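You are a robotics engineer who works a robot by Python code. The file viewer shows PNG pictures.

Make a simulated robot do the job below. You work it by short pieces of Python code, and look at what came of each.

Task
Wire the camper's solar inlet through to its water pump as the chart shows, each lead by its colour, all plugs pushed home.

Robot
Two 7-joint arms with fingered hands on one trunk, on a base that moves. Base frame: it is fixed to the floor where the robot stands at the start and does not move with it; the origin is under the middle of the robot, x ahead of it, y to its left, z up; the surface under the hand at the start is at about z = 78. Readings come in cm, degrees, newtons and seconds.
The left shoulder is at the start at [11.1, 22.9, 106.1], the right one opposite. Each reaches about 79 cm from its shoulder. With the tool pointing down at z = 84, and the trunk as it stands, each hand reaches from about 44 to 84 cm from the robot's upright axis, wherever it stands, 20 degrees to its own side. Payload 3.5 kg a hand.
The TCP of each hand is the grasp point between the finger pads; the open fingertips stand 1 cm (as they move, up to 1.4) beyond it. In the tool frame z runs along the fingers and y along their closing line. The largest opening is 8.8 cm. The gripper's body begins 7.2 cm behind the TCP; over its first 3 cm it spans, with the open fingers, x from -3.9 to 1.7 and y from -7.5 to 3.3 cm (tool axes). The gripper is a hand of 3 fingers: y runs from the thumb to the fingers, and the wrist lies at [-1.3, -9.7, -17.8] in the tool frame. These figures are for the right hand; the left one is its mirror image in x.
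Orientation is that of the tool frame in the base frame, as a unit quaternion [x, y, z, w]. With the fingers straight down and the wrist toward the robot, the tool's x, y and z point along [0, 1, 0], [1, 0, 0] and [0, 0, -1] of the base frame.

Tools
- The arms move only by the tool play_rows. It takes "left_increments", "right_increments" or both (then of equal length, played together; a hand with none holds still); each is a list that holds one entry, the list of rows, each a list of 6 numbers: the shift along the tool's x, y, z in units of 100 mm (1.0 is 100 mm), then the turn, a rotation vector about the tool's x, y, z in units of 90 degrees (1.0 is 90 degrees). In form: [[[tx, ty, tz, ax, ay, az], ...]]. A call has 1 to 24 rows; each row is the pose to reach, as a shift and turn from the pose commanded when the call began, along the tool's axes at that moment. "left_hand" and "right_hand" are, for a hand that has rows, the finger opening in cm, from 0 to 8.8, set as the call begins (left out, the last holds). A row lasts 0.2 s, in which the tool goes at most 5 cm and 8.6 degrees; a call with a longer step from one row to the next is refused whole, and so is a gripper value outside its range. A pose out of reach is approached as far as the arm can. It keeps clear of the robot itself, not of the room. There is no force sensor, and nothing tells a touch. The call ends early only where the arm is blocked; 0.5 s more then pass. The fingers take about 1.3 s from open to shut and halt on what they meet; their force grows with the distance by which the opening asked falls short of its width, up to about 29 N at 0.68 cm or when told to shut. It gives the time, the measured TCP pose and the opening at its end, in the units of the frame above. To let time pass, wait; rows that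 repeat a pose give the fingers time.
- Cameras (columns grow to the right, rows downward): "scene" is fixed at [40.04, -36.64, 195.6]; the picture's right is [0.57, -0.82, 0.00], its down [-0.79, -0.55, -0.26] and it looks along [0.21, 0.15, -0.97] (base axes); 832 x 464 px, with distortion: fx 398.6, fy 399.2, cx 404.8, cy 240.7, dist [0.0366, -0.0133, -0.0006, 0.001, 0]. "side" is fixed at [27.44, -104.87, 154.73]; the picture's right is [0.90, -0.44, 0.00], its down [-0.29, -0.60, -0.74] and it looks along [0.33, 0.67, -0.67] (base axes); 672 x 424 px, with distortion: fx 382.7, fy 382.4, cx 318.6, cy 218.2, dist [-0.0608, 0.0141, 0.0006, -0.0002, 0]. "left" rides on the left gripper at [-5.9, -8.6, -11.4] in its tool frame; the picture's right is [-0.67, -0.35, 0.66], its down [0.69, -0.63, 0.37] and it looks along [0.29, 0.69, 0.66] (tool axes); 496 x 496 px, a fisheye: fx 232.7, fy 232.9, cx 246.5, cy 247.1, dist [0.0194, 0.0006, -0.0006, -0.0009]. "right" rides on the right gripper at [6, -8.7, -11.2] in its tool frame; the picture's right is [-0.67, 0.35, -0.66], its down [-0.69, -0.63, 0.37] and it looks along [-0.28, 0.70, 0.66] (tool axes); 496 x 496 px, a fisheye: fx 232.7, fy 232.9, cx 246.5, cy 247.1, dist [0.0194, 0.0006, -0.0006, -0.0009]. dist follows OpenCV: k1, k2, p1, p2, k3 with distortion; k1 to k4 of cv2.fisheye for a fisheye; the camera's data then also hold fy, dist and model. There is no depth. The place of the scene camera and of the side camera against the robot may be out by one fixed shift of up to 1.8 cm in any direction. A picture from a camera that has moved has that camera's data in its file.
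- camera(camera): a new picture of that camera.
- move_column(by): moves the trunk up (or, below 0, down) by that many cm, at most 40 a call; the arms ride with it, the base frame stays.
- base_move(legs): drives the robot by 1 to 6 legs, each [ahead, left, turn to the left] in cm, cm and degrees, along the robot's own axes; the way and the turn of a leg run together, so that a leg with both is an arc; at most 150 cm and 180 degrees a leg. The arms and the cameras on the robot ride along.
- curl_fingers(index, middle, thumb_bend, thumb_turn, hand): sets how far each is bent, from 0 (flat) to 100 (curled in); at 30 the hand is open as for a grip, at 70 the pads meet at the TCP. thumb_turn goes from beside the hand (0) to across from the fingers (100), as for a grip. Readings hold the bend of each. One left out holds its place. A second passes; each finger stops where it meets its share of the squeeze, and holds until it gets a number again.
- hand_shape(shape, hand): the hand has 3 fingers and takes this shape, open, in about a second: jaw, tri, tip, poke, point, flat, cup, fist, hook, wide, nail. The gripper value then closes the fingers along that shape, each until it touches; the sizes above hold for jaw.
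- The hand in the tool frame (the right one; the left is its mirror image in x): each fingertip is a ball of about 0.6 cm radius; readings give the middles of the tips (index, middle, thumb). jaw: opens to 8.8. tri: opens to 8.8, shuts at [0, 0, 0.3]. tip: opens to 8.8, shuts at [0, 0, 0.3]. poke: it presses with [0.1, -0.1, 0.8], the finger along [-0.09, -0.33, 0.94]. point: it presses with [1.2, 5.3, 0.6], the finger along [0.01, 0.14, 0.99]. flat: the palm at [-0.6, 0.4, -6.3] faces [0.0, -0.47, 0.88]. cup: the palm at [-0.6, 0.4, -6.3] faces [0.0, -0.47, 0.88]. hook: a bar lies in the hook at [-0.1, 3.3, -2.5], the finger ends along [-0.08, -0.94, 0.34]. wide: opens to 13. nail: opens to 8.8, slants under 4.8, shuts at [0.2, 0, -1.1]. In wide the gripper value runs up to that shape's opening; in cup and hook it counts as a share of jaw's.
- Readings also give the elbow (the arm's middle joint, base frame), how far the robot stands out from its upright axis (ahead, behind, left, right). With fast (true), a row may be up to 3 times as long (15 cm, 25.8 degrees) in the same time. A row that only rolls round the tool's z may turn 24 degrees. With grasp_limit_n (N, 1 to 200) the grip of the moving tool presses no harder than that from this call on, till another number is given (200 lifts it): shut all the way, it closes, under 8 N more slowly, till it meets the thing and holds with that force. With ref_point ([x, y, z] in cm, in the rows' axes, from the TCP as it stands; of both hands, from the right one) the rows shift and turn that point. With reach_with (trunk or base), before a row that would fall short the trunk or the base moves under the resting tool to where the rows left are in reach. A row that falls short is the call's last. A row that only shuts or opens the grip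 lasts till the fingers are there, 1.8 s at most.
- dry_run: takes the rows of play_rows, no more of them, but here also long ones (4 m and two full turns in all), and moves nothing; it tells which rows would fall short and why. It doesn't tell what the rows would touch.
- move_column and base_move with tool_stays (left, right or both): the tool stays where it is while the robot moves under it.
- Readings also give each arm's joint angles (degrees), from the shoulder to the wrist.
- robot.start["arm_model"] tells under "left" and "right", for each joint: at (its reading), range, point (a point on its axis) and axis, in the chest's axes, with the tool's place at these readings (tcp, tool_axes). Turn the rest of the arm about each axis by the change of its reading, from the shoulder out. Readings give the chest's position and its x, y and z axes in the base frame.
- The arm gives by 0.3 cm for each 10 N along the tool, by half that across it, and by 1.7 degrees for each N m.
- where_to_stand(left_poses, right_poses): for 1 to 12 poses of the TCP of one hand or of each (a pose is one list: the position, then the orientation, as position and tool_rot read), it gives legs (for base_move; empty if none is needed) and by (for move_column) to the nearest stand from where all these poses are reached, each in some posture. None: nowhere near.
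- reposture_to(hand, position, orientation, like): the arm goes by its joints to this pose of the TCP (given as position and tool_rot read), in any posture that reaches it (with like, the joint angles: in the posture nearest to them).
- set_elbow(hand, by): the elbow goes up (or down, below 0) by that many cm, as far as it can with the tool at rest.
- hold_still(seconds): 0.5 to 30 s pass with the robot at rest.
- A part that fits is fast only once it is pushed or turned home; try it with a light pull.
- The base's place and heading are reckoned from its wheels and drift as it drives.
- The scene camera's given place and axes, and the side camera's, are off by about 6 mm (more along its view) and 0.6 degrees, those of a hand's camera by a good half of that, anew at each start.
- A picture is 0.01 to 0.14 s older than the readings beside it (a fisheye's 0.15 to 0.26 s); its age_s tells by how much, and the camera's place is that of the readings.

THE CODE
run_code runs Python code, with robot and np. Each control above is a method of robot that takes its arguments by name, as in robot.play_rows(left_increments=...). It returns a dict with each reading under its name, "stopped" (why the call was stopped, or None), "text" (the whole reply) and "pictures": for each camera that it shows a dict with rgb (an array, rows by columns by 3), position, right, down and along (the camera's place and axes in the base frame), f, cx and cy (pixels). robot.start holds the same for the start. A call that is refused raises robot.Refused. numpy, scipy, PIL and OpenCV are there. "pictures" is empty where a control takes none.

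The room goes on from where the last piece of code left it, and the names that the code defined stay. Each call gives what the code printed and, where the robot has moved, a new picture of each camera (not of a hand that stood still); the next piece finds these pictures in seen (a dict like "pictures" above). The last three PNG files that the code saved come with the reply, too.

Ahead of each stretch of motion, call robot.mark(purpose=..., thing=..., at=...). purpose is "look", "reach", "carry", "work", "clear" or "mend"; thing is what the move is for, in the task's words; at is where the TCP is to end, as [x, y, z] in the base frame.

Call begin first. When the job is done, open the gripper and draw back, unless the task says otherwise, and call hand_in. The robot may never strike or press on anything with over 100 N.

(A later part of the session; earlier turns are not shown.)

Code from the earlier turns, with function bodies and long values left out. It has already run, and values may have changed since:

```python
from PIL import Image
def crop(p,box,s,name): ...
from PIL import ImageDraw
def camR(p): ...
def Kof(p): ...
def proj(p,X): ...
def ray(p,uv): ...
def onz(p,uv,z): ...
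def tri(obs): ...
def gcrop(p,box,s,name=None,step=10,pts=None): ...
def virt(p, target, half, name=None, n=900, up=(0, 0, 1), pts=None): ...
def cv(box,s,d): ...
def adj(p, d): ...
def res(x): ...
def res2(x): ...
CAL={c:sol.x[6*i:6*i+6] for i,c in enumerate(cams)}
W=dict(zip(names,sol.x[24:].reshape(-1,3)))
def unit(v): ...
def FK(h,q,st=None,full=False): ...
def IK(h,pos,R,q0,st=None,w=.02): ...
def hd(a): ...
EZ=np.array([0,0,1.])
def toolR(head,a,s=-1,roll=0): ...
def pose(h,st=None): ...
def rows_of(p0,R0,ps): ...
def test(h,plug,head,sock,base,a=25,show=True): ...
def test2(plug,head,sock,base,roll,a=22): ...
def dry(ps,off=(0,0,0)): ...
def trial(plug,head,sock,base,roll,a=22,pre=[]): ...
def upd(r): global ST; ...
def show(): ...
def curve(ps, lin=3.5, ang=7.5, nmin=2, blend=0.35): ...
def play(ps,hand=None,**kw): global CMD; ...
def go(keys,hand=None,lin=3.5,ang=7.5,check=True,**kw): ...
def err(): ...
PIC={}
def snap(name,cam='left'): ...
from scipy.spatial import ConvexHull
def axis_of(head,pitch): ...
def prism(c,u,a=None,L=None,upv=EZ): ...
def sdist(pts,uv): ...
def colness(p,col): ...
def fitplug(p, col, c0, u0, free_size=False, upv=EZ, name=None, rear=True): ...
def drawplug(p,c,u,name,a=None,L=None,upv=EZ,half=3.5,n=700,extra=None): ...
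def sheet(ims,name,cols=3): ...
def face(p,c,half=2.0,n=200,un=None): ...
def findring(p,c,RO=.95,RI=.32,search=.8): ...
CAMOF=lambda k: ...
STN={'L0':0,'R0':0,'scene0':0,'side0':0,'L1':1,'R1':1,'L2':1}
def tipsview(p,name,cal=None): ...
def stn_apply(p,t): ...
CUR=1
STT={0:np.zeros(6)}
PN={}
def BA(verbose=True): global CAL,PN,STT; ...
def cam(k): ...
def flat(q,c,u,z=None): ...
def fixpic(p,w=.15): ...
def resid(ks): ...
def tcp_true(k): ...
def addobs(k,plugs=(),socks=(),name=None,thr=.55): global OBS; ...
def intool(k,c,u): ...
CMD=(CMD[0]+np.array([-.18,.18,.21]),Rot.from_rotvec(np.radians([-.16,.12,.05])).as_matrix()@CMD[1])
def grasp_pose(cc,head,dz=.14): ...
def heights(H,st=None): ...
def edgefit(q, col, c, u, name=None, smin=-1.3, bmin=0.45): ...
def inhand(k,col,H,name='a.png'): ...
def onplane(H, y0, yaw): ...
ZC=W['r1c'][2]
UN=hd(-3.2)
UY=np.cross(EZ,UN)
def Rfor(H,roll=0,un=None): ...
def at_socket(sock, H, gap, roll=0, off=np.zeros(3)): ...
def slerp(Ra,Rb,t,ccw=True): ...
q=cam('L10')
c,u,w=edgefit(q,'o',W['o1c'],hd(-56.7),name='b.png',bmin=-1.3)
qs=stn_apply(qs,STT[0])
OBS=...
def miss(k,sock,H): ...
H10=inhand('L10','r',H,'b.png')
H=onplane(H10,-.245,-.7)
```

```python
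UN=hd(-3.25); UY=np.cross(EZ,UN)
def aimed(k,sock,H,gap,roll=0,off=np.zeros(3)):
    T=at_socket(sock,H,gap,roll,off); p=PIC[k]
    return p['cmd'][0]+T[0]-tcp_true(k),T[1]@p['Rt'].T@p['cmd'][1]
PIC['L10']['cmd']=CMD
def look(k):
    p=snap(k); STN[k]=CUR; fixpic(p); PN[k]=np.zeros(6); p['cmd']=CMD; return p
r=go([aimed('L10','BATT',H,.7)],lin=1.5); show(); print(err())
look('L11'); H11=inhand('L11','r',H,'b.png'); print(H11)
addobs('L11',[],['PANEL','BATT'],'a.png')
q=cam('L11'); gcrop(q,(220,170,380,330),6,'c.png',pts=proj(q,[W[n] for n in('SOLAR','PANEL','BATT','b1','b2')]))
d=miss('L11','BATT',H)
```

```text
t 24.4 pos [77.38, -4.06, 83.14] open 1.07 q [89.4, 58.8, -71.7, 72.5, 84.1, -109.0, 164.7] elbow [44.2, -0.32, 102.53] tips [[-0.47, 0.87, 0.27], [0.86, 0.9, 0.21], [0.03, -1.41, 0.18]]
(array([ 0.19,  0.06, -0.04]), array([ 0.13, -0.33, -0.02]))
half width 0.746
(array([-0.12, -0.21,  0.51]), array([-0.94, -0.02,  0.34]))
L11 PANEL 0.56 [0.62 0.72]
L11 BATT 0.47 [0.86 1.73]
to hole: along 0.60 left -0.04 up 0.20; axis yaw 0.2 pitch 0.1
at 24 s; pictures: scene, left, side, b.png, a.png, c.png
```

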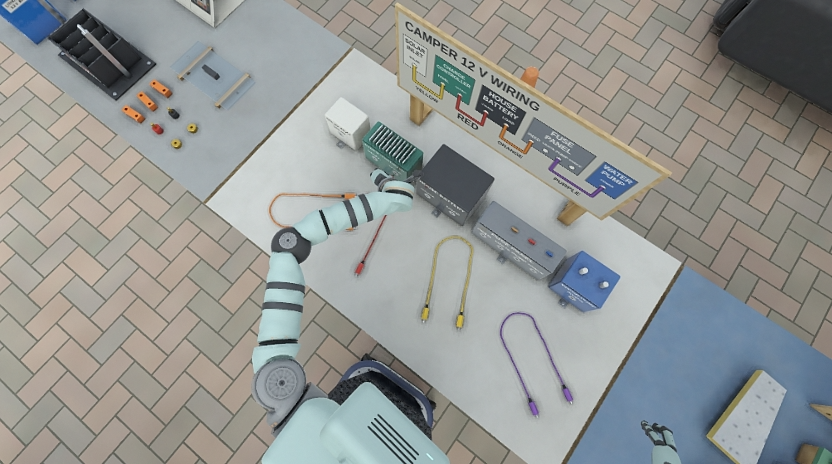

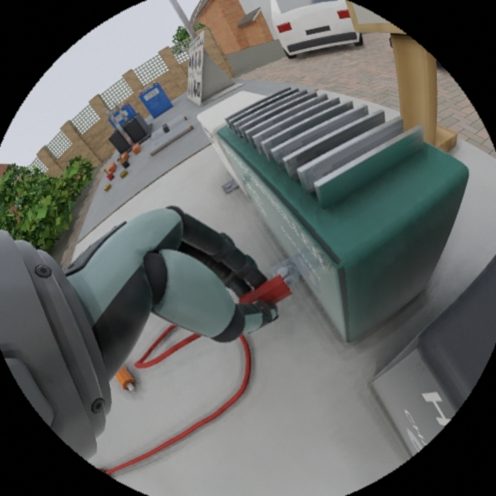

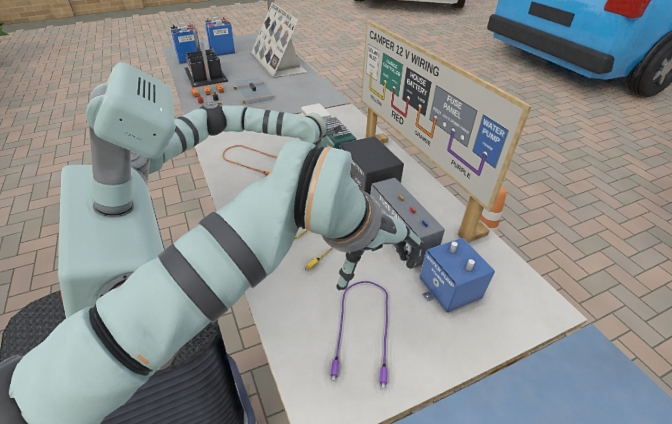

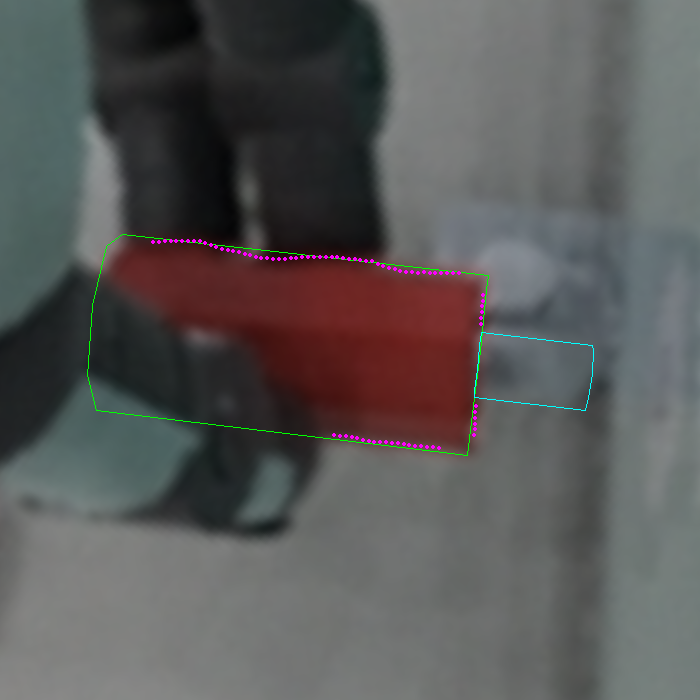

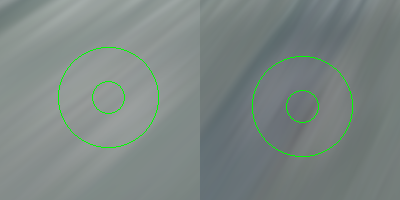

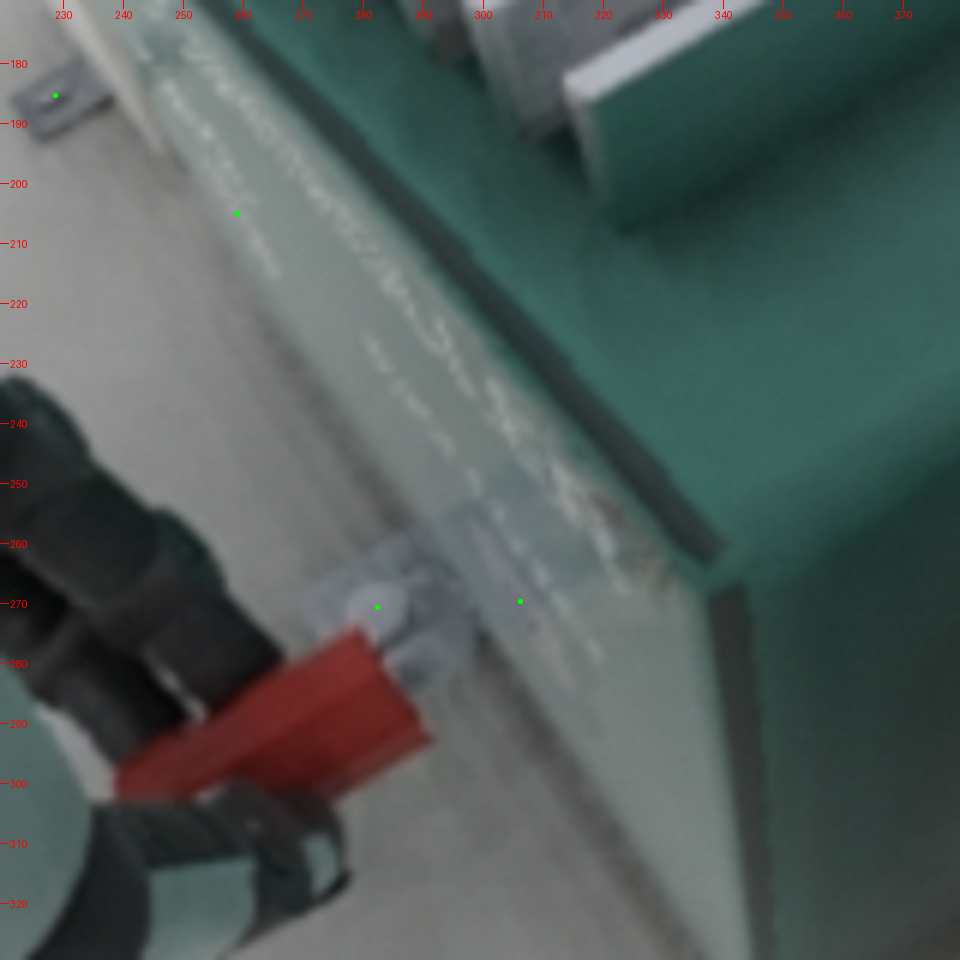

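```python
OBS=[o for o in OBS if o[0]!='L11']
robot.mark(purpose='work',thing='red lead, first plug',at=[float(v) for v in at_socket('BATT',H,-.95)[0]])
C11=CMD
r=play([(C11[0]+UN*s,C11[1]) for s in(.35,.65,.9,1.1)]); show(); print(err())
look('L12'); H12=inhand('L12','r',H,'b.png'); print(H12)
def edgeview(k,H,name,half=3.2):
    p=PIC[k]; q=cam(k); c=tcp_true(k)+p['Rt']@H[0]; u=p['Rt']@H[1]
    vq=virt(q,c+u*1.6,half,n=800,up=np.cross(c-q['position'],u)*-1); im=vq['rgb'].astype(float); lo,hi=np.percentile(im,[1,99.7]); Image.fromarray(np.clip((im-lo)/(hi-lo)*255,0,255).astype(np.uint8)).save(name)
edgeview('L11',H,'a.png'); edgeview('L12',H,'c.png')
d=miss('L12','BATT',H)
```

```text
t 25.7 pos [78.38, -4.28, 83.31] open 1.05 q [89.9, 56.6, -71.5, 68.5, 83.0, -107.9, 162.4] elbow [44.69, -1.48, 102.57] tips [[-0.39, 0.67, 0.25], [0.86, 0.9, 0.21], [0.03, -1.41, 0.18]]
(array([ 0.09, -0.1 ,  0.13]), array([ 0.25, -0.33,  0.  ]))
half width 0.741
(array([-0.07, -0.25,  0.52]), array([-0.94, -0.03,  0.34]))
to hole: along -0.40 left 0.12 up 0.03; axis yaw 0.2 pitch 0.2
at 26 s; pictures: scene, left, side, b.png, a.png, c.png
```

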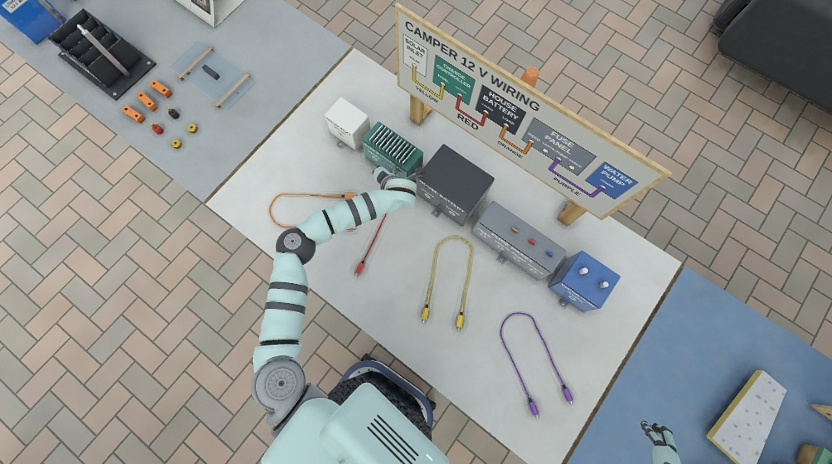

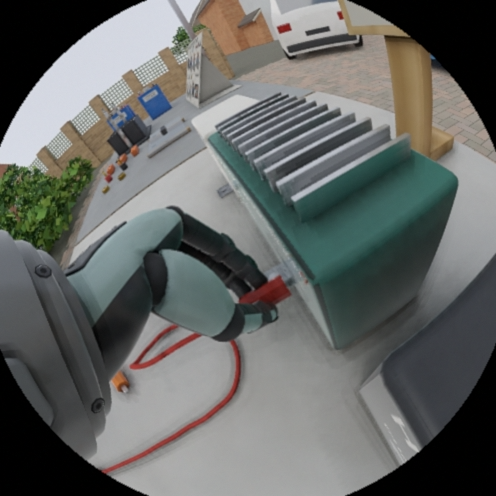

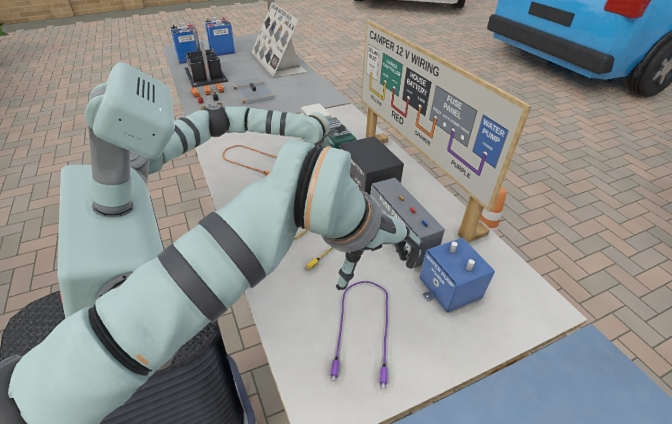

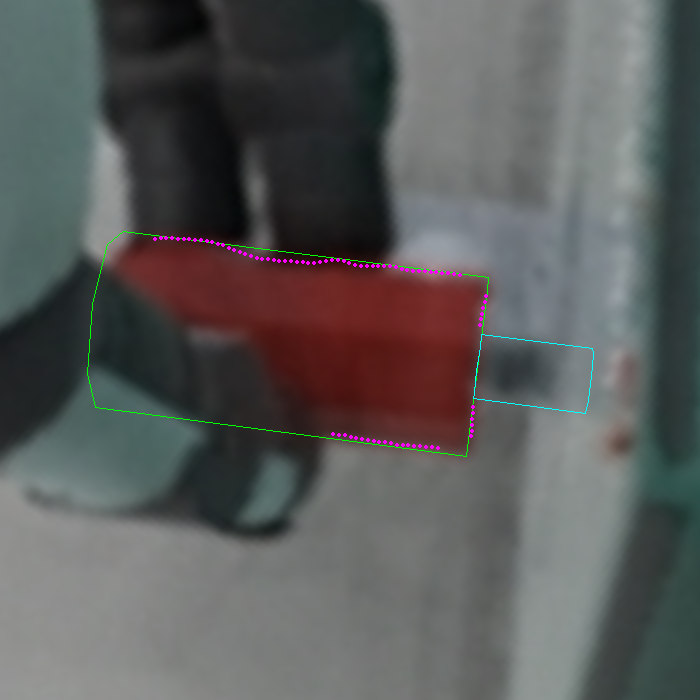

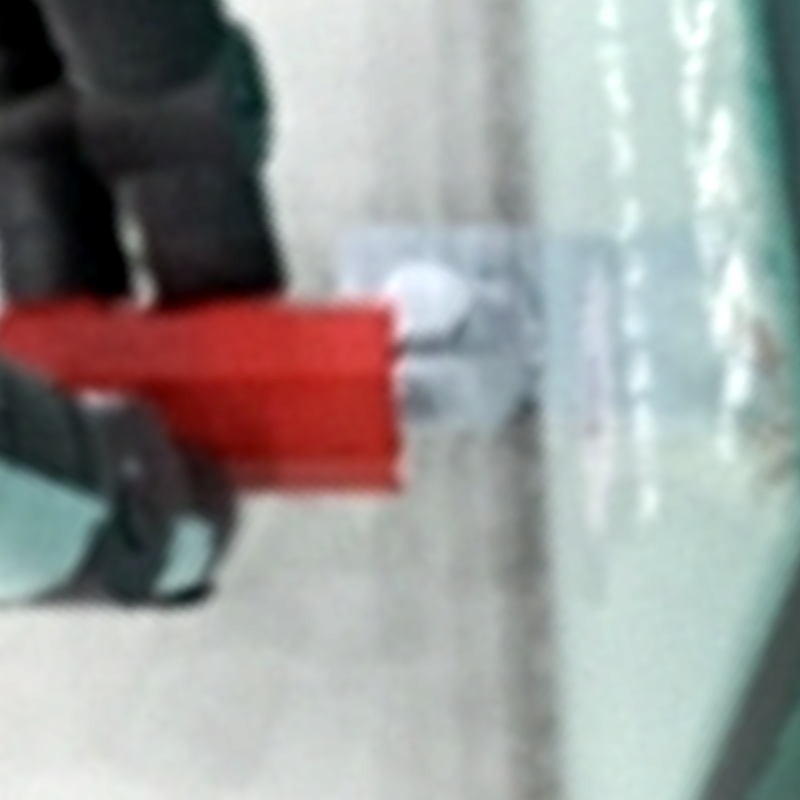

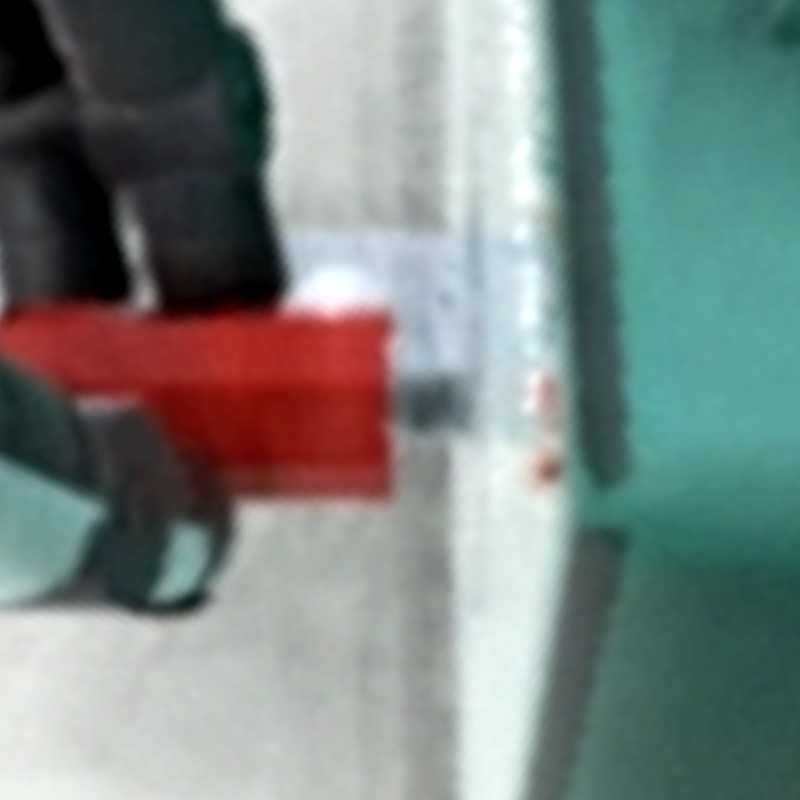

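```python
r=play([(C11[0]+UN*s,C11[1]) for s in(1.4,1.7,1.9,2.0)]); show(); print(err())
look('L13'); H13=inhand('L13','r',H,'b.png'); print(H13)
edgeview('L13',H,'c.png')
d=miss('L13','BATT',H13)
```

```text
t 26.8 pos [79.14, -4.25, 83.28] open 1.12 q [90.5, 54.7, -71.3, 64.7, 82.2, -106.7, 160.0] elbow [45.21, -2.29, 102.7] tips [[-0.3, 0.81, 0.2], [0.86, 0.9, 0.21], [0.22, -1.26, 0.18]]
(array([-0.05, -0.02,  0.1 ]), array([ 0.27, -0.22, -0.11]))
half width 0.73
(array([ 0.16, -0.24,  0.43]), array([-0.93, -0.05,  0.36]))
to hole: along -0.85 left 0.15 up 0.12; axis yaw -2.1 pitch -1.4
at 27 s; pictures: scene, left, side, b.png, c.png
```

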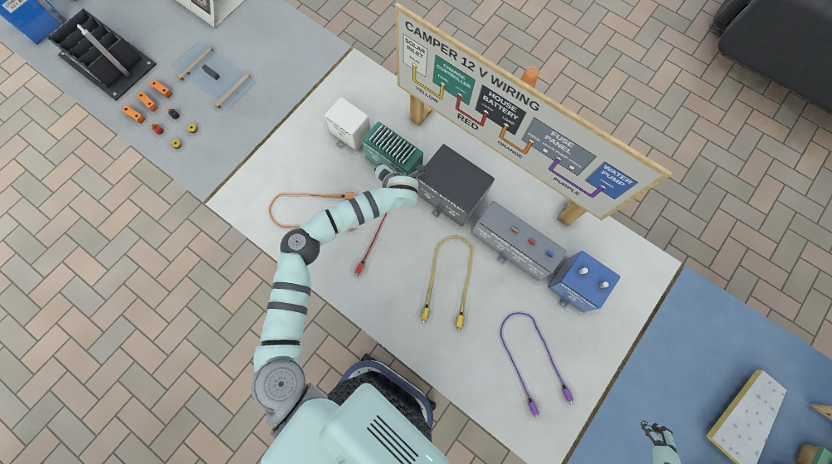

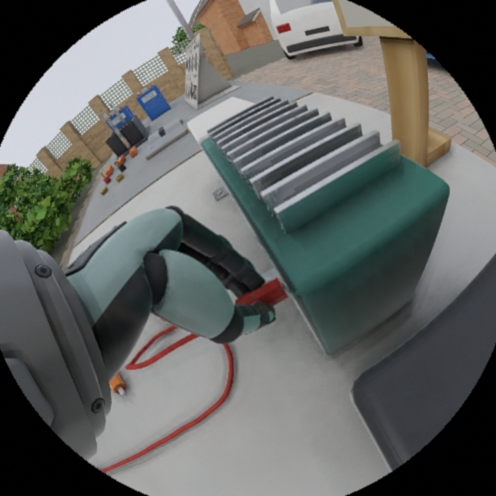

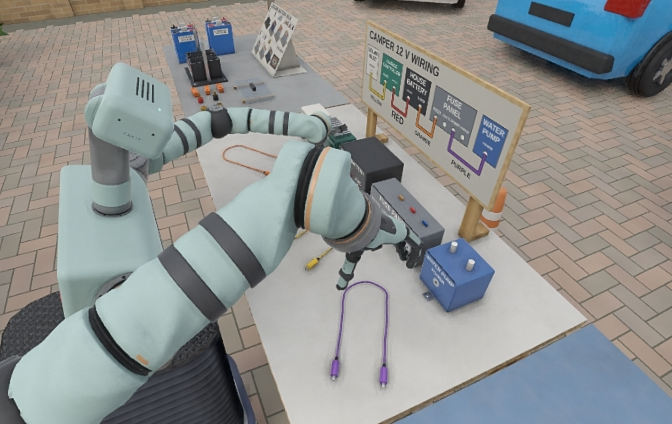

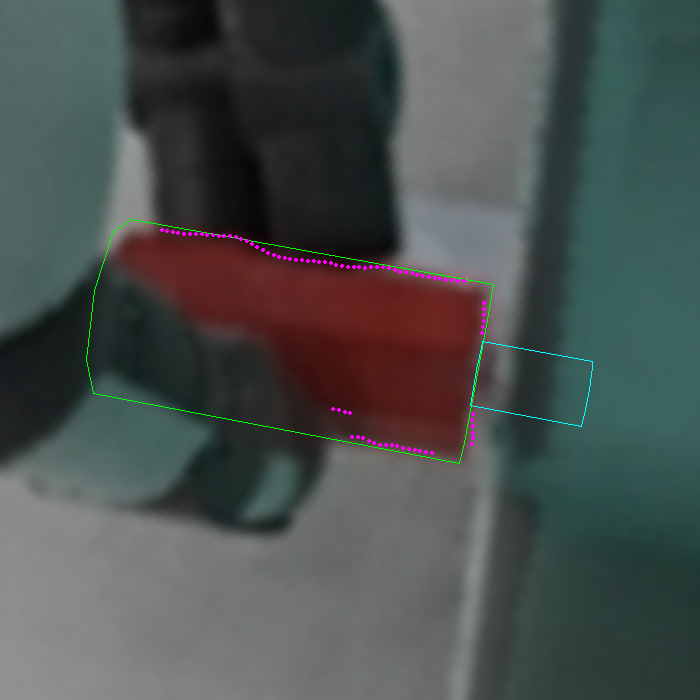

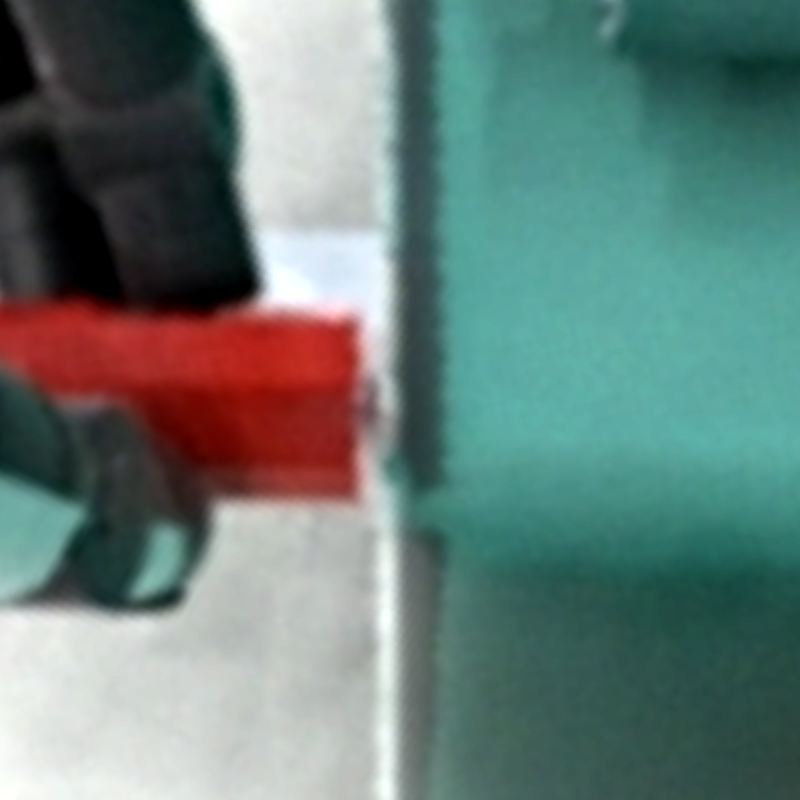

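```python
r=play([(C11[0]+UN*s,C11[1]) for s in(2.0,2.15,2.3,2.4,2.4)],hand=0,grasp_limit_n=24); show(); print(err())
look('L14'); H14=inhand('L14','r',H13,'b.png'); print(H14)
edgeview('L14',H,'c.png')
d=miss('L14','BATT',H14)
```

```text
t 28.1 pos [79.15, -4.23, 83.37] open 0.89 q [90.6, 54.1, -71.2, 63.3, 81.9, -106.2, 159.2] elbow [45.54, -2.78, 102.27] tips [[-0.44, 0.8, 0.39], [0.86, 0.9, 0.21], [0.38, -1.25, 0.25]]
(array([-0.44,  0.03,  0.19]), array([ 0.25, -0.11,  0.  ]))
half width 0.731
(array([ 0.47, -0.26,  0.34]), array([-0.93, -0.05,  0.36]))
to hole: along -0.57 left 0.18 up 0.07; axis yaw -2.2 pitch -1.5
at 28 s; pictures: scene, side, b.png, c.png
```

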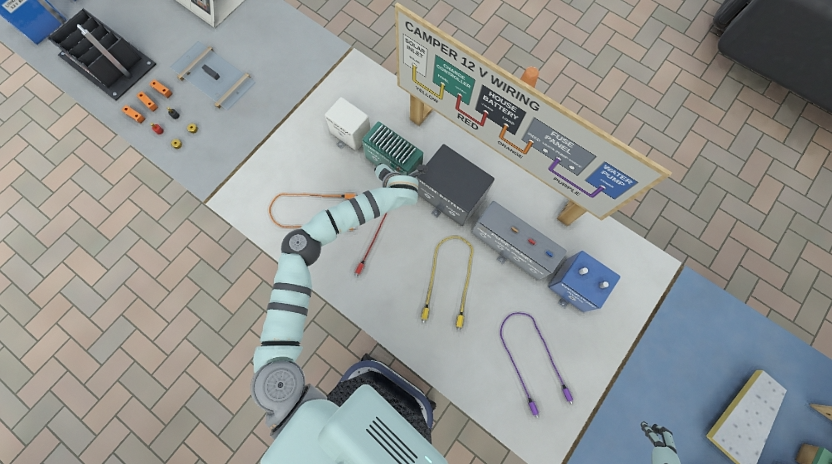

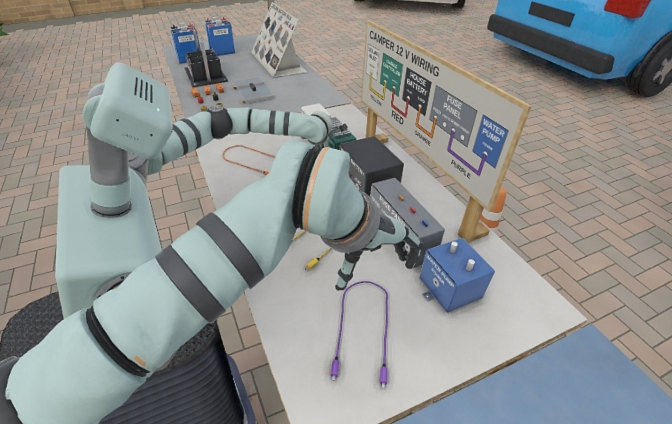

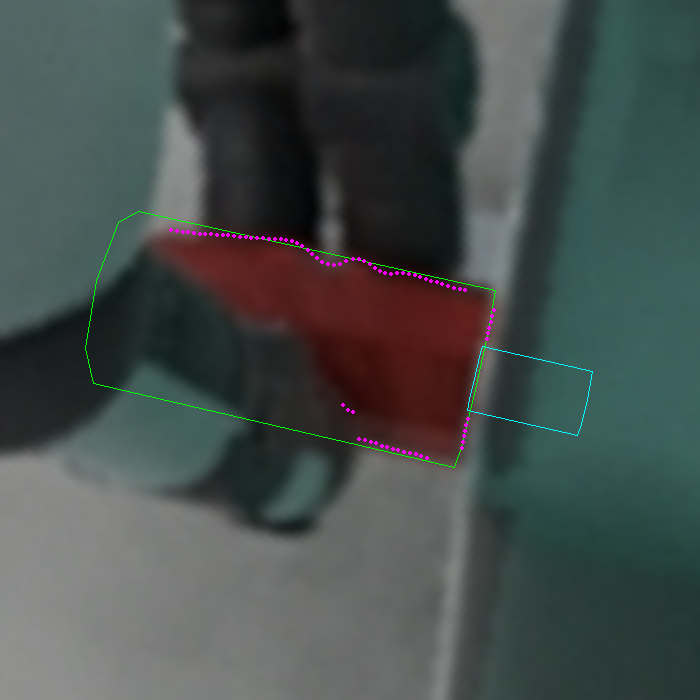

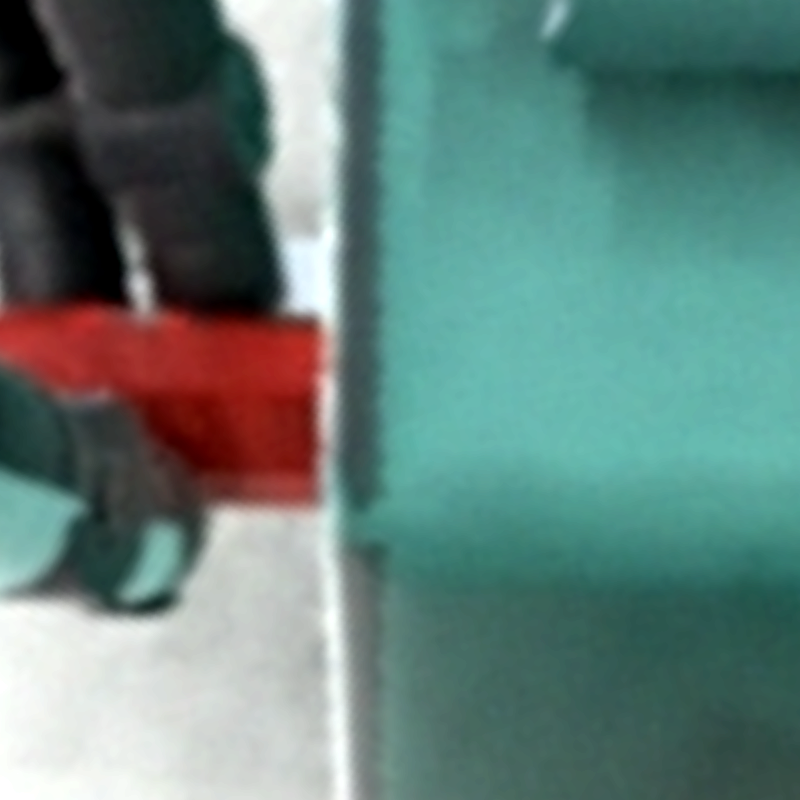

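```python
r=play([(C11[0]+UN*s,C11[1]) for s in(2.15,1.95,1.85)]); show(); print(err())
look('L15'); H15=inhand('L15','r',H13,'b.png'); print(H15)
edgeview('L15',H,'c.png')
d=miss('L15','BATT',H15)
```

```text
t 29.0 pos [79.24, -4.28, 83.37] open 0.86 q [90.3, 55.1, -71.1, 65.3, 82.1, -106.8, 160.5] elbow [44.94, -2.02, 102.53] tips [[-0.44, 0.8, 0.39], [0.86, 0.9, 0.21], [0.19, -1.3, 0.22]]
(array([ 0.2 , -0.06,  0.19]), array([ 0.22, -0.45,  0.12]))
half width 0.737
(array([ 0.31, -0.24,  0.38]), array([-0.93, -0.06,  0.36]))
to hole: along -0.78 left 0.20 up 0.07; axis yaw -2.5 pitch -1.4
at 29 s; pictures: scene, side, b.png, c.png
```

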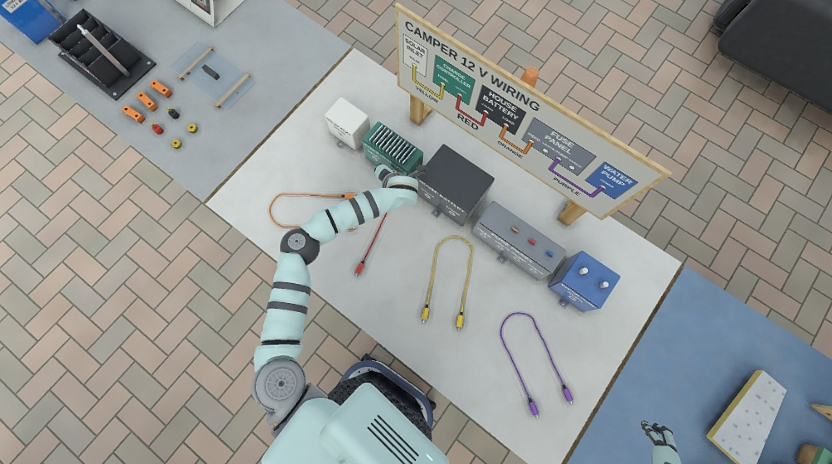

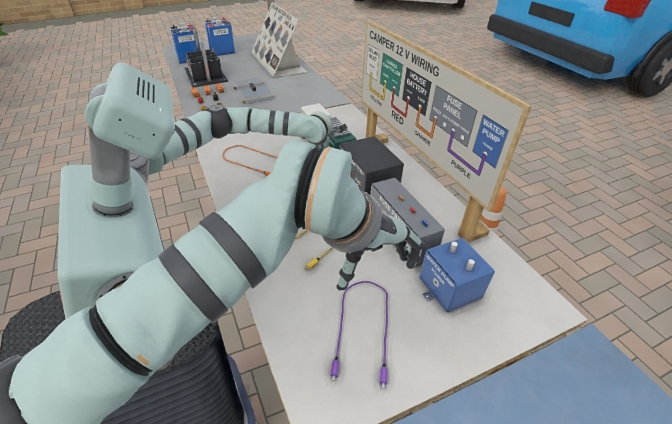

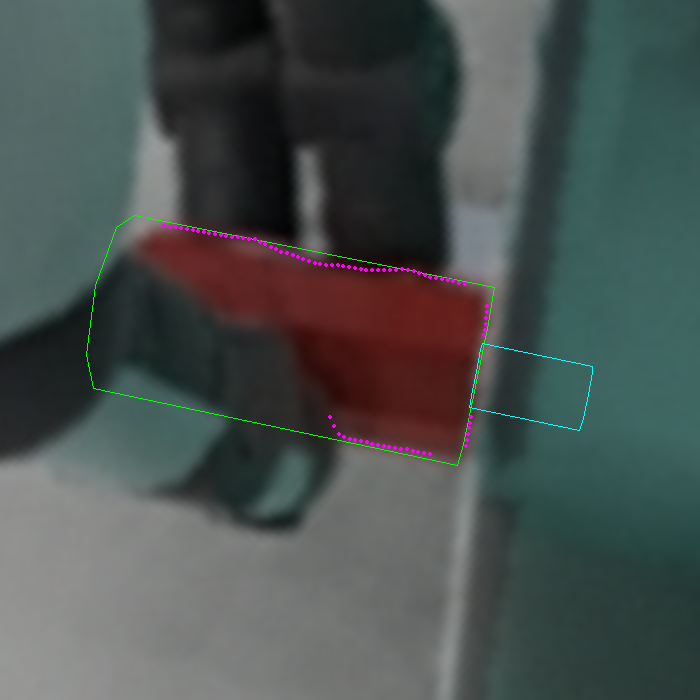

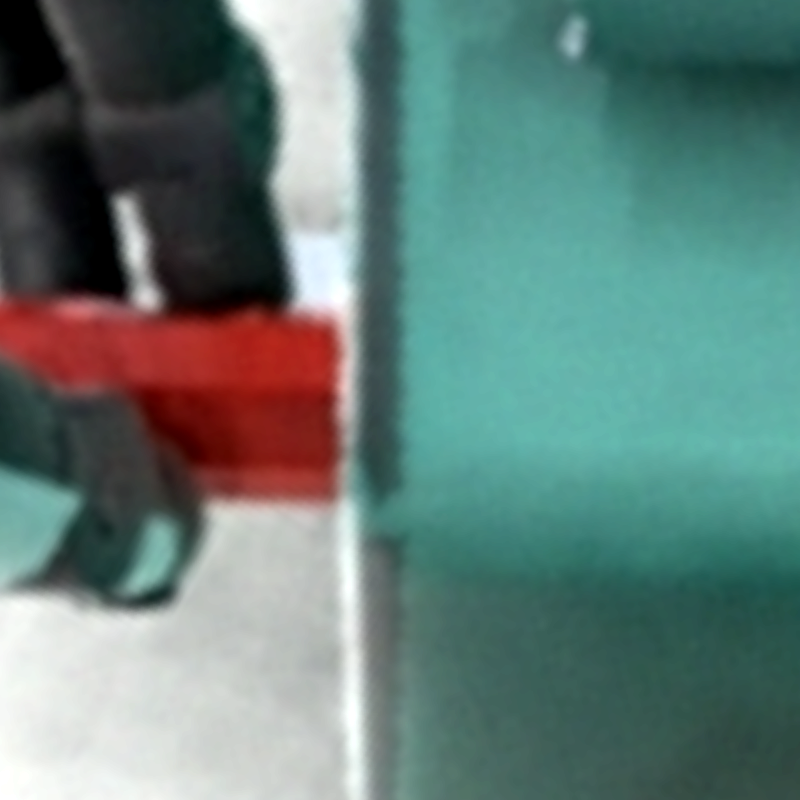

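```python
r=play([(C11[0]+UN*s,C11[1]) for s in(1.7,1.55)]); show(); print(err())
look('L16'); H16=inhand('L16','r',H13,'b.png'); print(H16)
edgeview('L16',H,'c.png')
d=miss('L16','BATT',H16)
```

```text
t 29.6 pos [79.01, -4.32, 83.32] open 0.87 q [90.2, 55.6, -71.1, 66.3, 82.2, -107.1, 161.1] elbow [45.05, -2.03, 102.55] tips [[-0.44, 0.8, 0.39], [0.86, 0.9, 0.21], [0.08, -1.35, 0.2]]
(array([ 0.27, -0.11,  0.14]), array([ 0.11, -0.44,  0.1 ]))
half width 0.741
(array([ 0.07, -0.23,  0.46]), array([-0.94, -0.03,  0.34]))
to hole: along -0.83 left 0.14 up 0.06; axis yaw -0.6 pitch -0.1
at 30 s; pictures: scene, side, b.png, c.png
```

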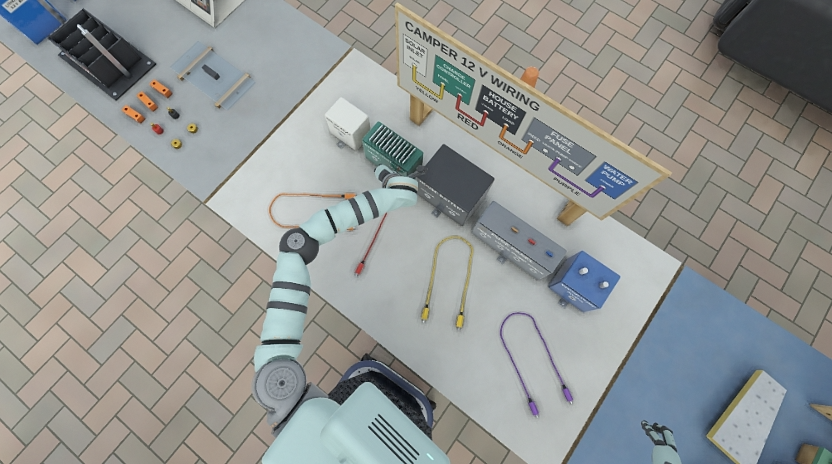

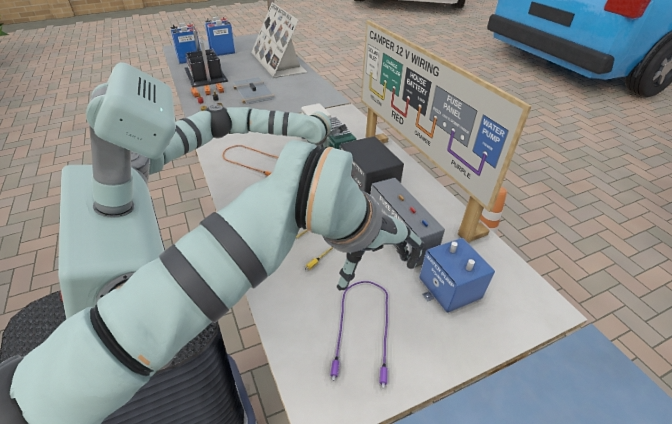

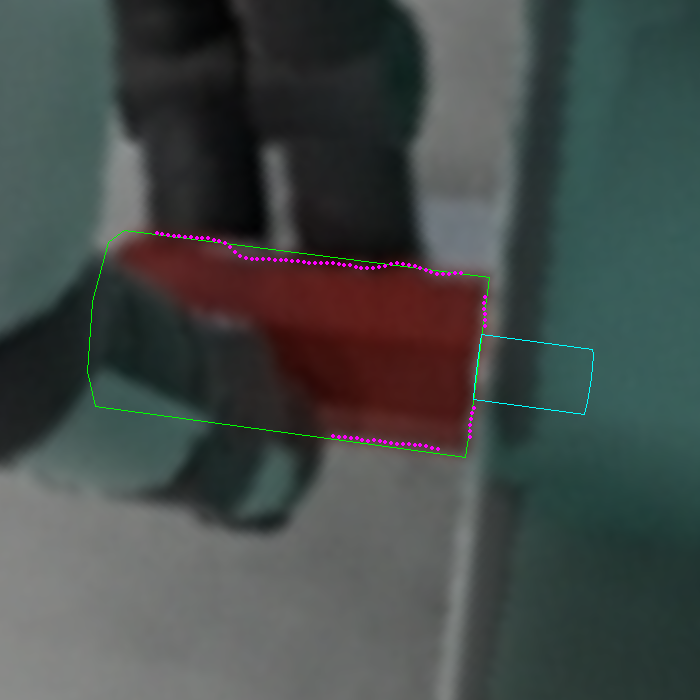

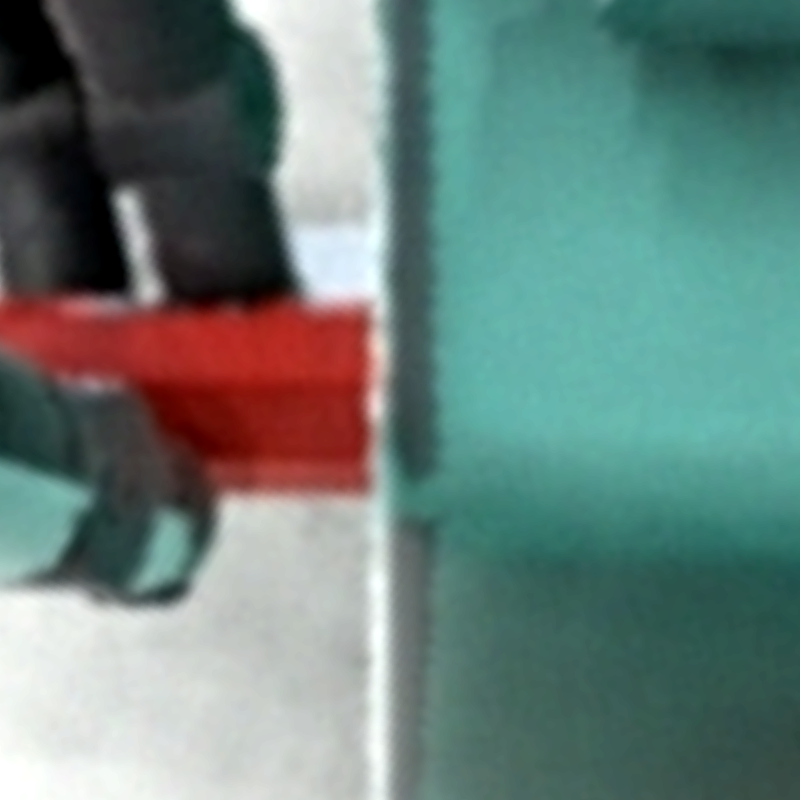

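```python
r=play([(C11[0]+UN*1.8,C11[1])])
robot.mark(purpose='clear',thing='red lead, first plug',at=[float(v) for v in CMD[0]+EZ*4-UN*1.3])
r=play([CMD],hand=3.0)
r=go([(CMD[0]+EZ*4-UN*1.3,CMD[1])],lin=2); show(); print(err())
look('L17'); q=cam('L17')
def seatview(k,sock,name,half=3.5):
    q=cam(k); c=W[sock]-UN*1.2
    vq=virt(q,c,half,n=800,up=-np.cross(c-q['position'],UN)); im=vq['rgb'].astype(float); lo,hi=np.percentile(im,[1,99.7]); I=Image.fromarray(np.clip((im-lo)/(hi-lo)*255,0,255).astype(np.uint8)); d=ImageDraw.Draw(I)
    v=proj(vq,prism(W[sock]-UN*1.6,UN,.72)); h=ConvexHull(v).vertices
    for i in h: d.ellipse([v[i][0]-1.5,v[i][1]-1.5,v[i][0]+1.5,v[i][1]+1.5],fill=(0,255,0))
    if isinstance(name,str): I.save(name)
    return I
seatview('L17','BATT','a.png')
qs=stn_apply(adj(seen['scene'],CAL['scene']),STT[0])
def scene_now():
    p=dict(robot.camera(camera='scene')['pictures']['scene']); return stn_apply(adj(p,CAL['scene']),STT[0])
qs=scene_now(); gcrop(qs,(320,160,420,290),8,'c.png')
c,u,a,L=fitplug(qs,'r',onz(qs,(359,268),ZC)[0],hd(-172),free_size=True,name='b.png'); print(flat(qs,c,u))
```

```text
t 32.7 pos [77.79, -4.42, 87.26] open 3.1 q [93.5, 59.5, -71.7, 71.6, 87.8, -112.3, 163.5] elbow [44.12, -0.7, 104.8] tips [[-0.49, 2.02, 0.32], [0.91, 1.99, 0.32], [-0.09, -2.2, 0.18]]
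(array([ 0.1 , -0.27,  0.08]), array([ 0.26, -0.33, -0.11]))
(array([ 51.46, -11.8 ,  78.78]), np.float64(-170.3589684995837))
at 33 s; pictures: scene, left, side, a.png, c.png, b.png
```

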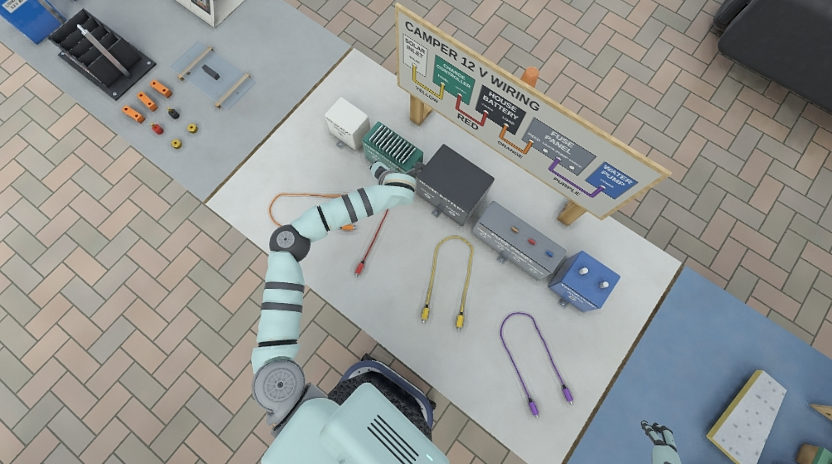

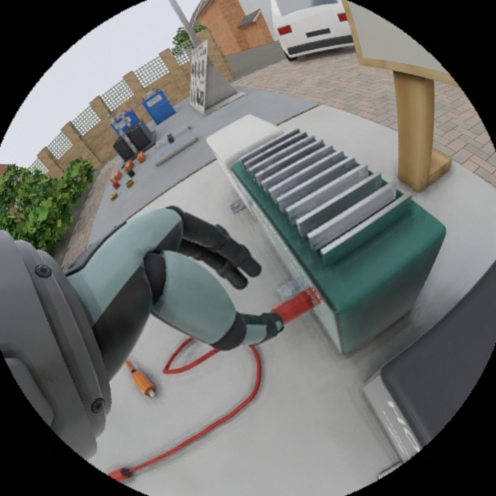

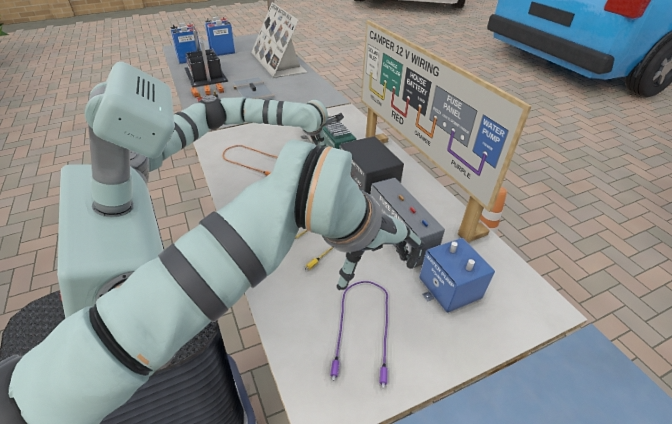

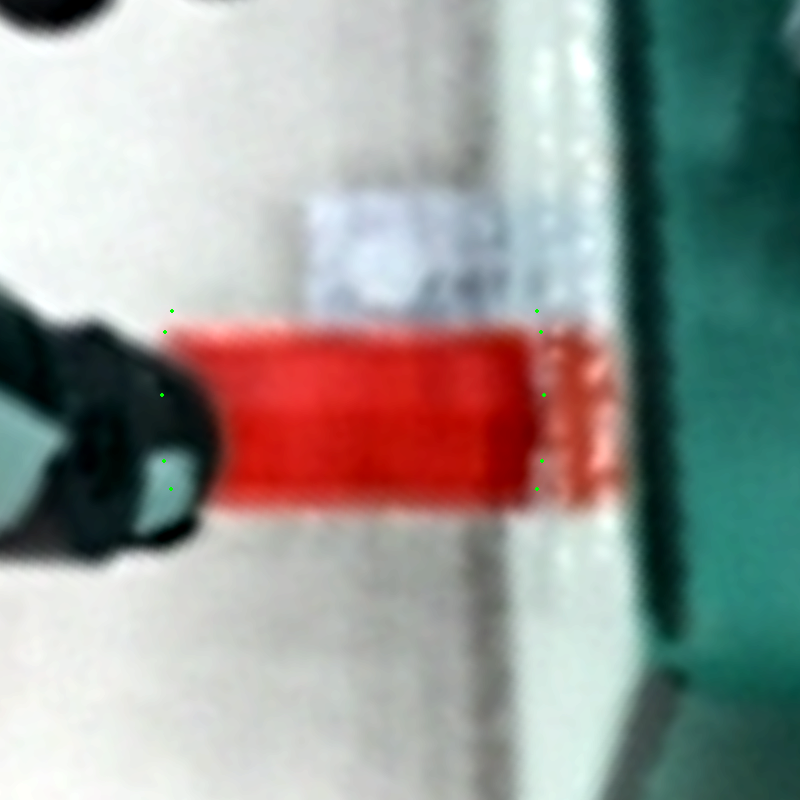

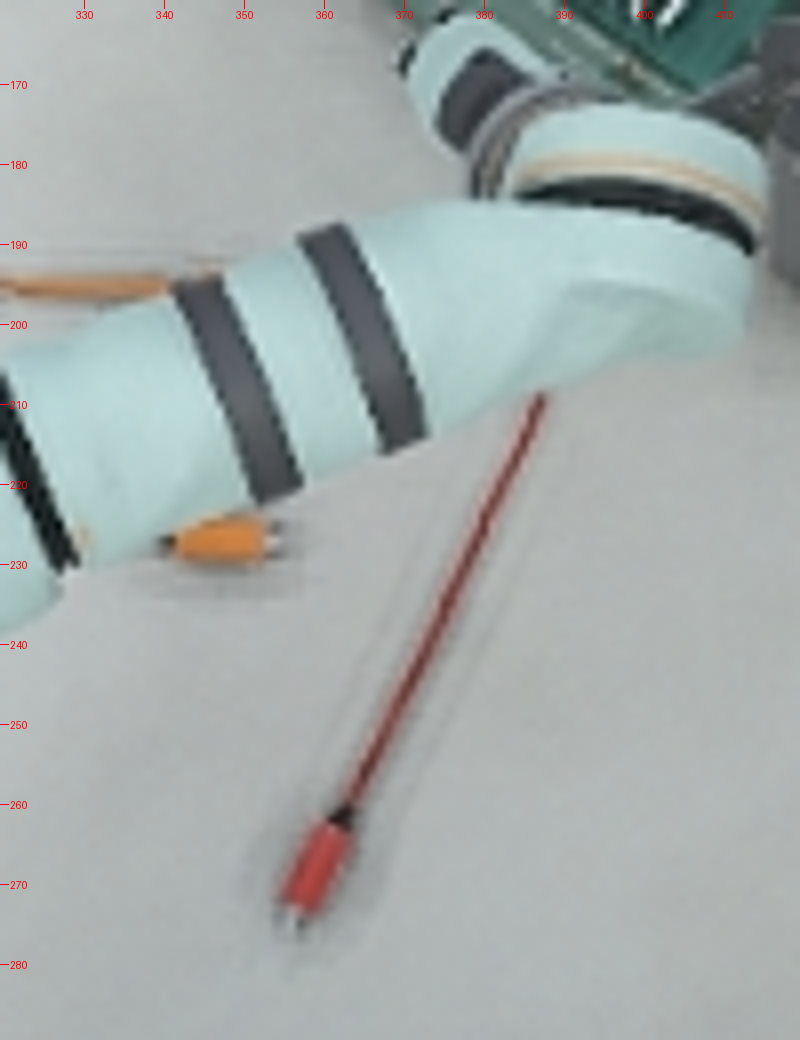

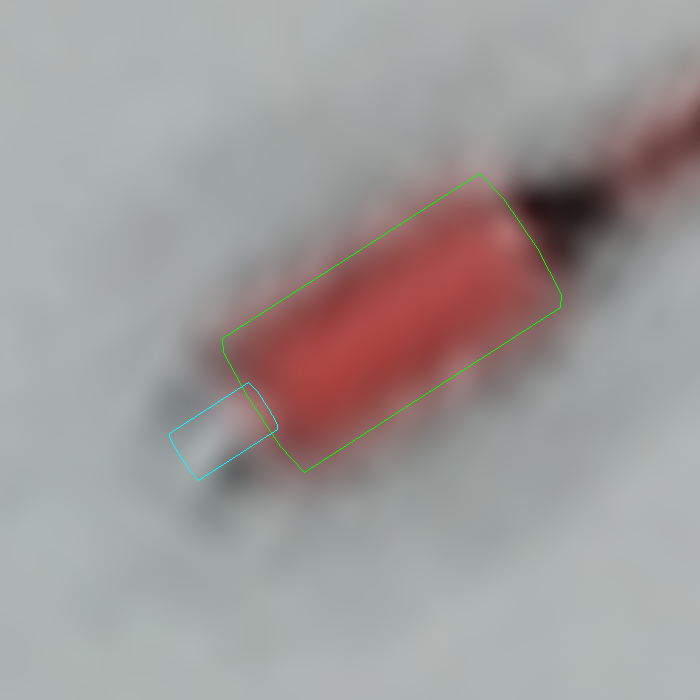

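```python
ZC=78.76; RO_=4.0; A=18
cc=np.array([51.46,-11.8,ZC]); head=-170.4
def grasp_pose(cc,head,dz=.2):
    return cc-hd(head)*.3+EZ*dz+hd(head+90)*.15,toolR(head,A,roll=RO_)
G=grasp_pose(cc,head)
robot.mark(purpose='reach',thing='red lead, second plug',at=[float(v) for v in G[0]])
r=go([(np.array([69,-6,91.]),toolR(-40,A)),(np.array([55,-11,89.]),toolR(-135,A)),(G[0]+EZ*5,G[1]),(G[0]+EZ*1.3,G[1])],lin=3,ang=8); show(); print(err())
def ontable(k,col,cc,head,name='a.png',bmin=-.6):
    q=cam(k); c,u,a,L=fitplug(q,col,cc,hd(head)); c,h_=flat(q,c,u)
    c,u,w=edgefit(q,col,c,hd(h_),name=name,bmin=bmin); c,h_=flat(q,c,u); print('plug',c,round(h_,1),'half width',round(w,3)); return c,h_
look('L18'); addobs('L18',['y1','y2','p1','p2'],['FEED','LIGHTS','PUMP','FRIDGE','POWER'],'b.png')
c,h_=ontable('L18','r',cc,head)
```

```text
t 37.9 pos [51.82, -11.68, 80.22] open 3.1 q [60.5, 87.4, -55.2, 100.0, 158.0, -80.0, -38.9] elbow [30.58, 10.47, 103.35] tips [[-0.49, 2.02, 0.32], [0.91, 1.99, 0.32], [-0.09, -2.2, 0.18]]
(array([ 0.04,  0.22, -0.04]), array([-0.05,  0.01,  0.11]))
L18 FEED 0.75 [0.42 0.7 ]
L18 LIGHTS 0.73 [0.37 0.82]
L18 PUMP 0.73 [0.27 0.84]
L18 FRIDGE 0.75 [0.22 0.8 ]
L18 POWER 0.86 [0.17 0.78]
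plug [ 51.45 -11.63  78.76] -170.0 half width 0.742
at 38 s; pictures: scene, left, side, b.png, a.png
```

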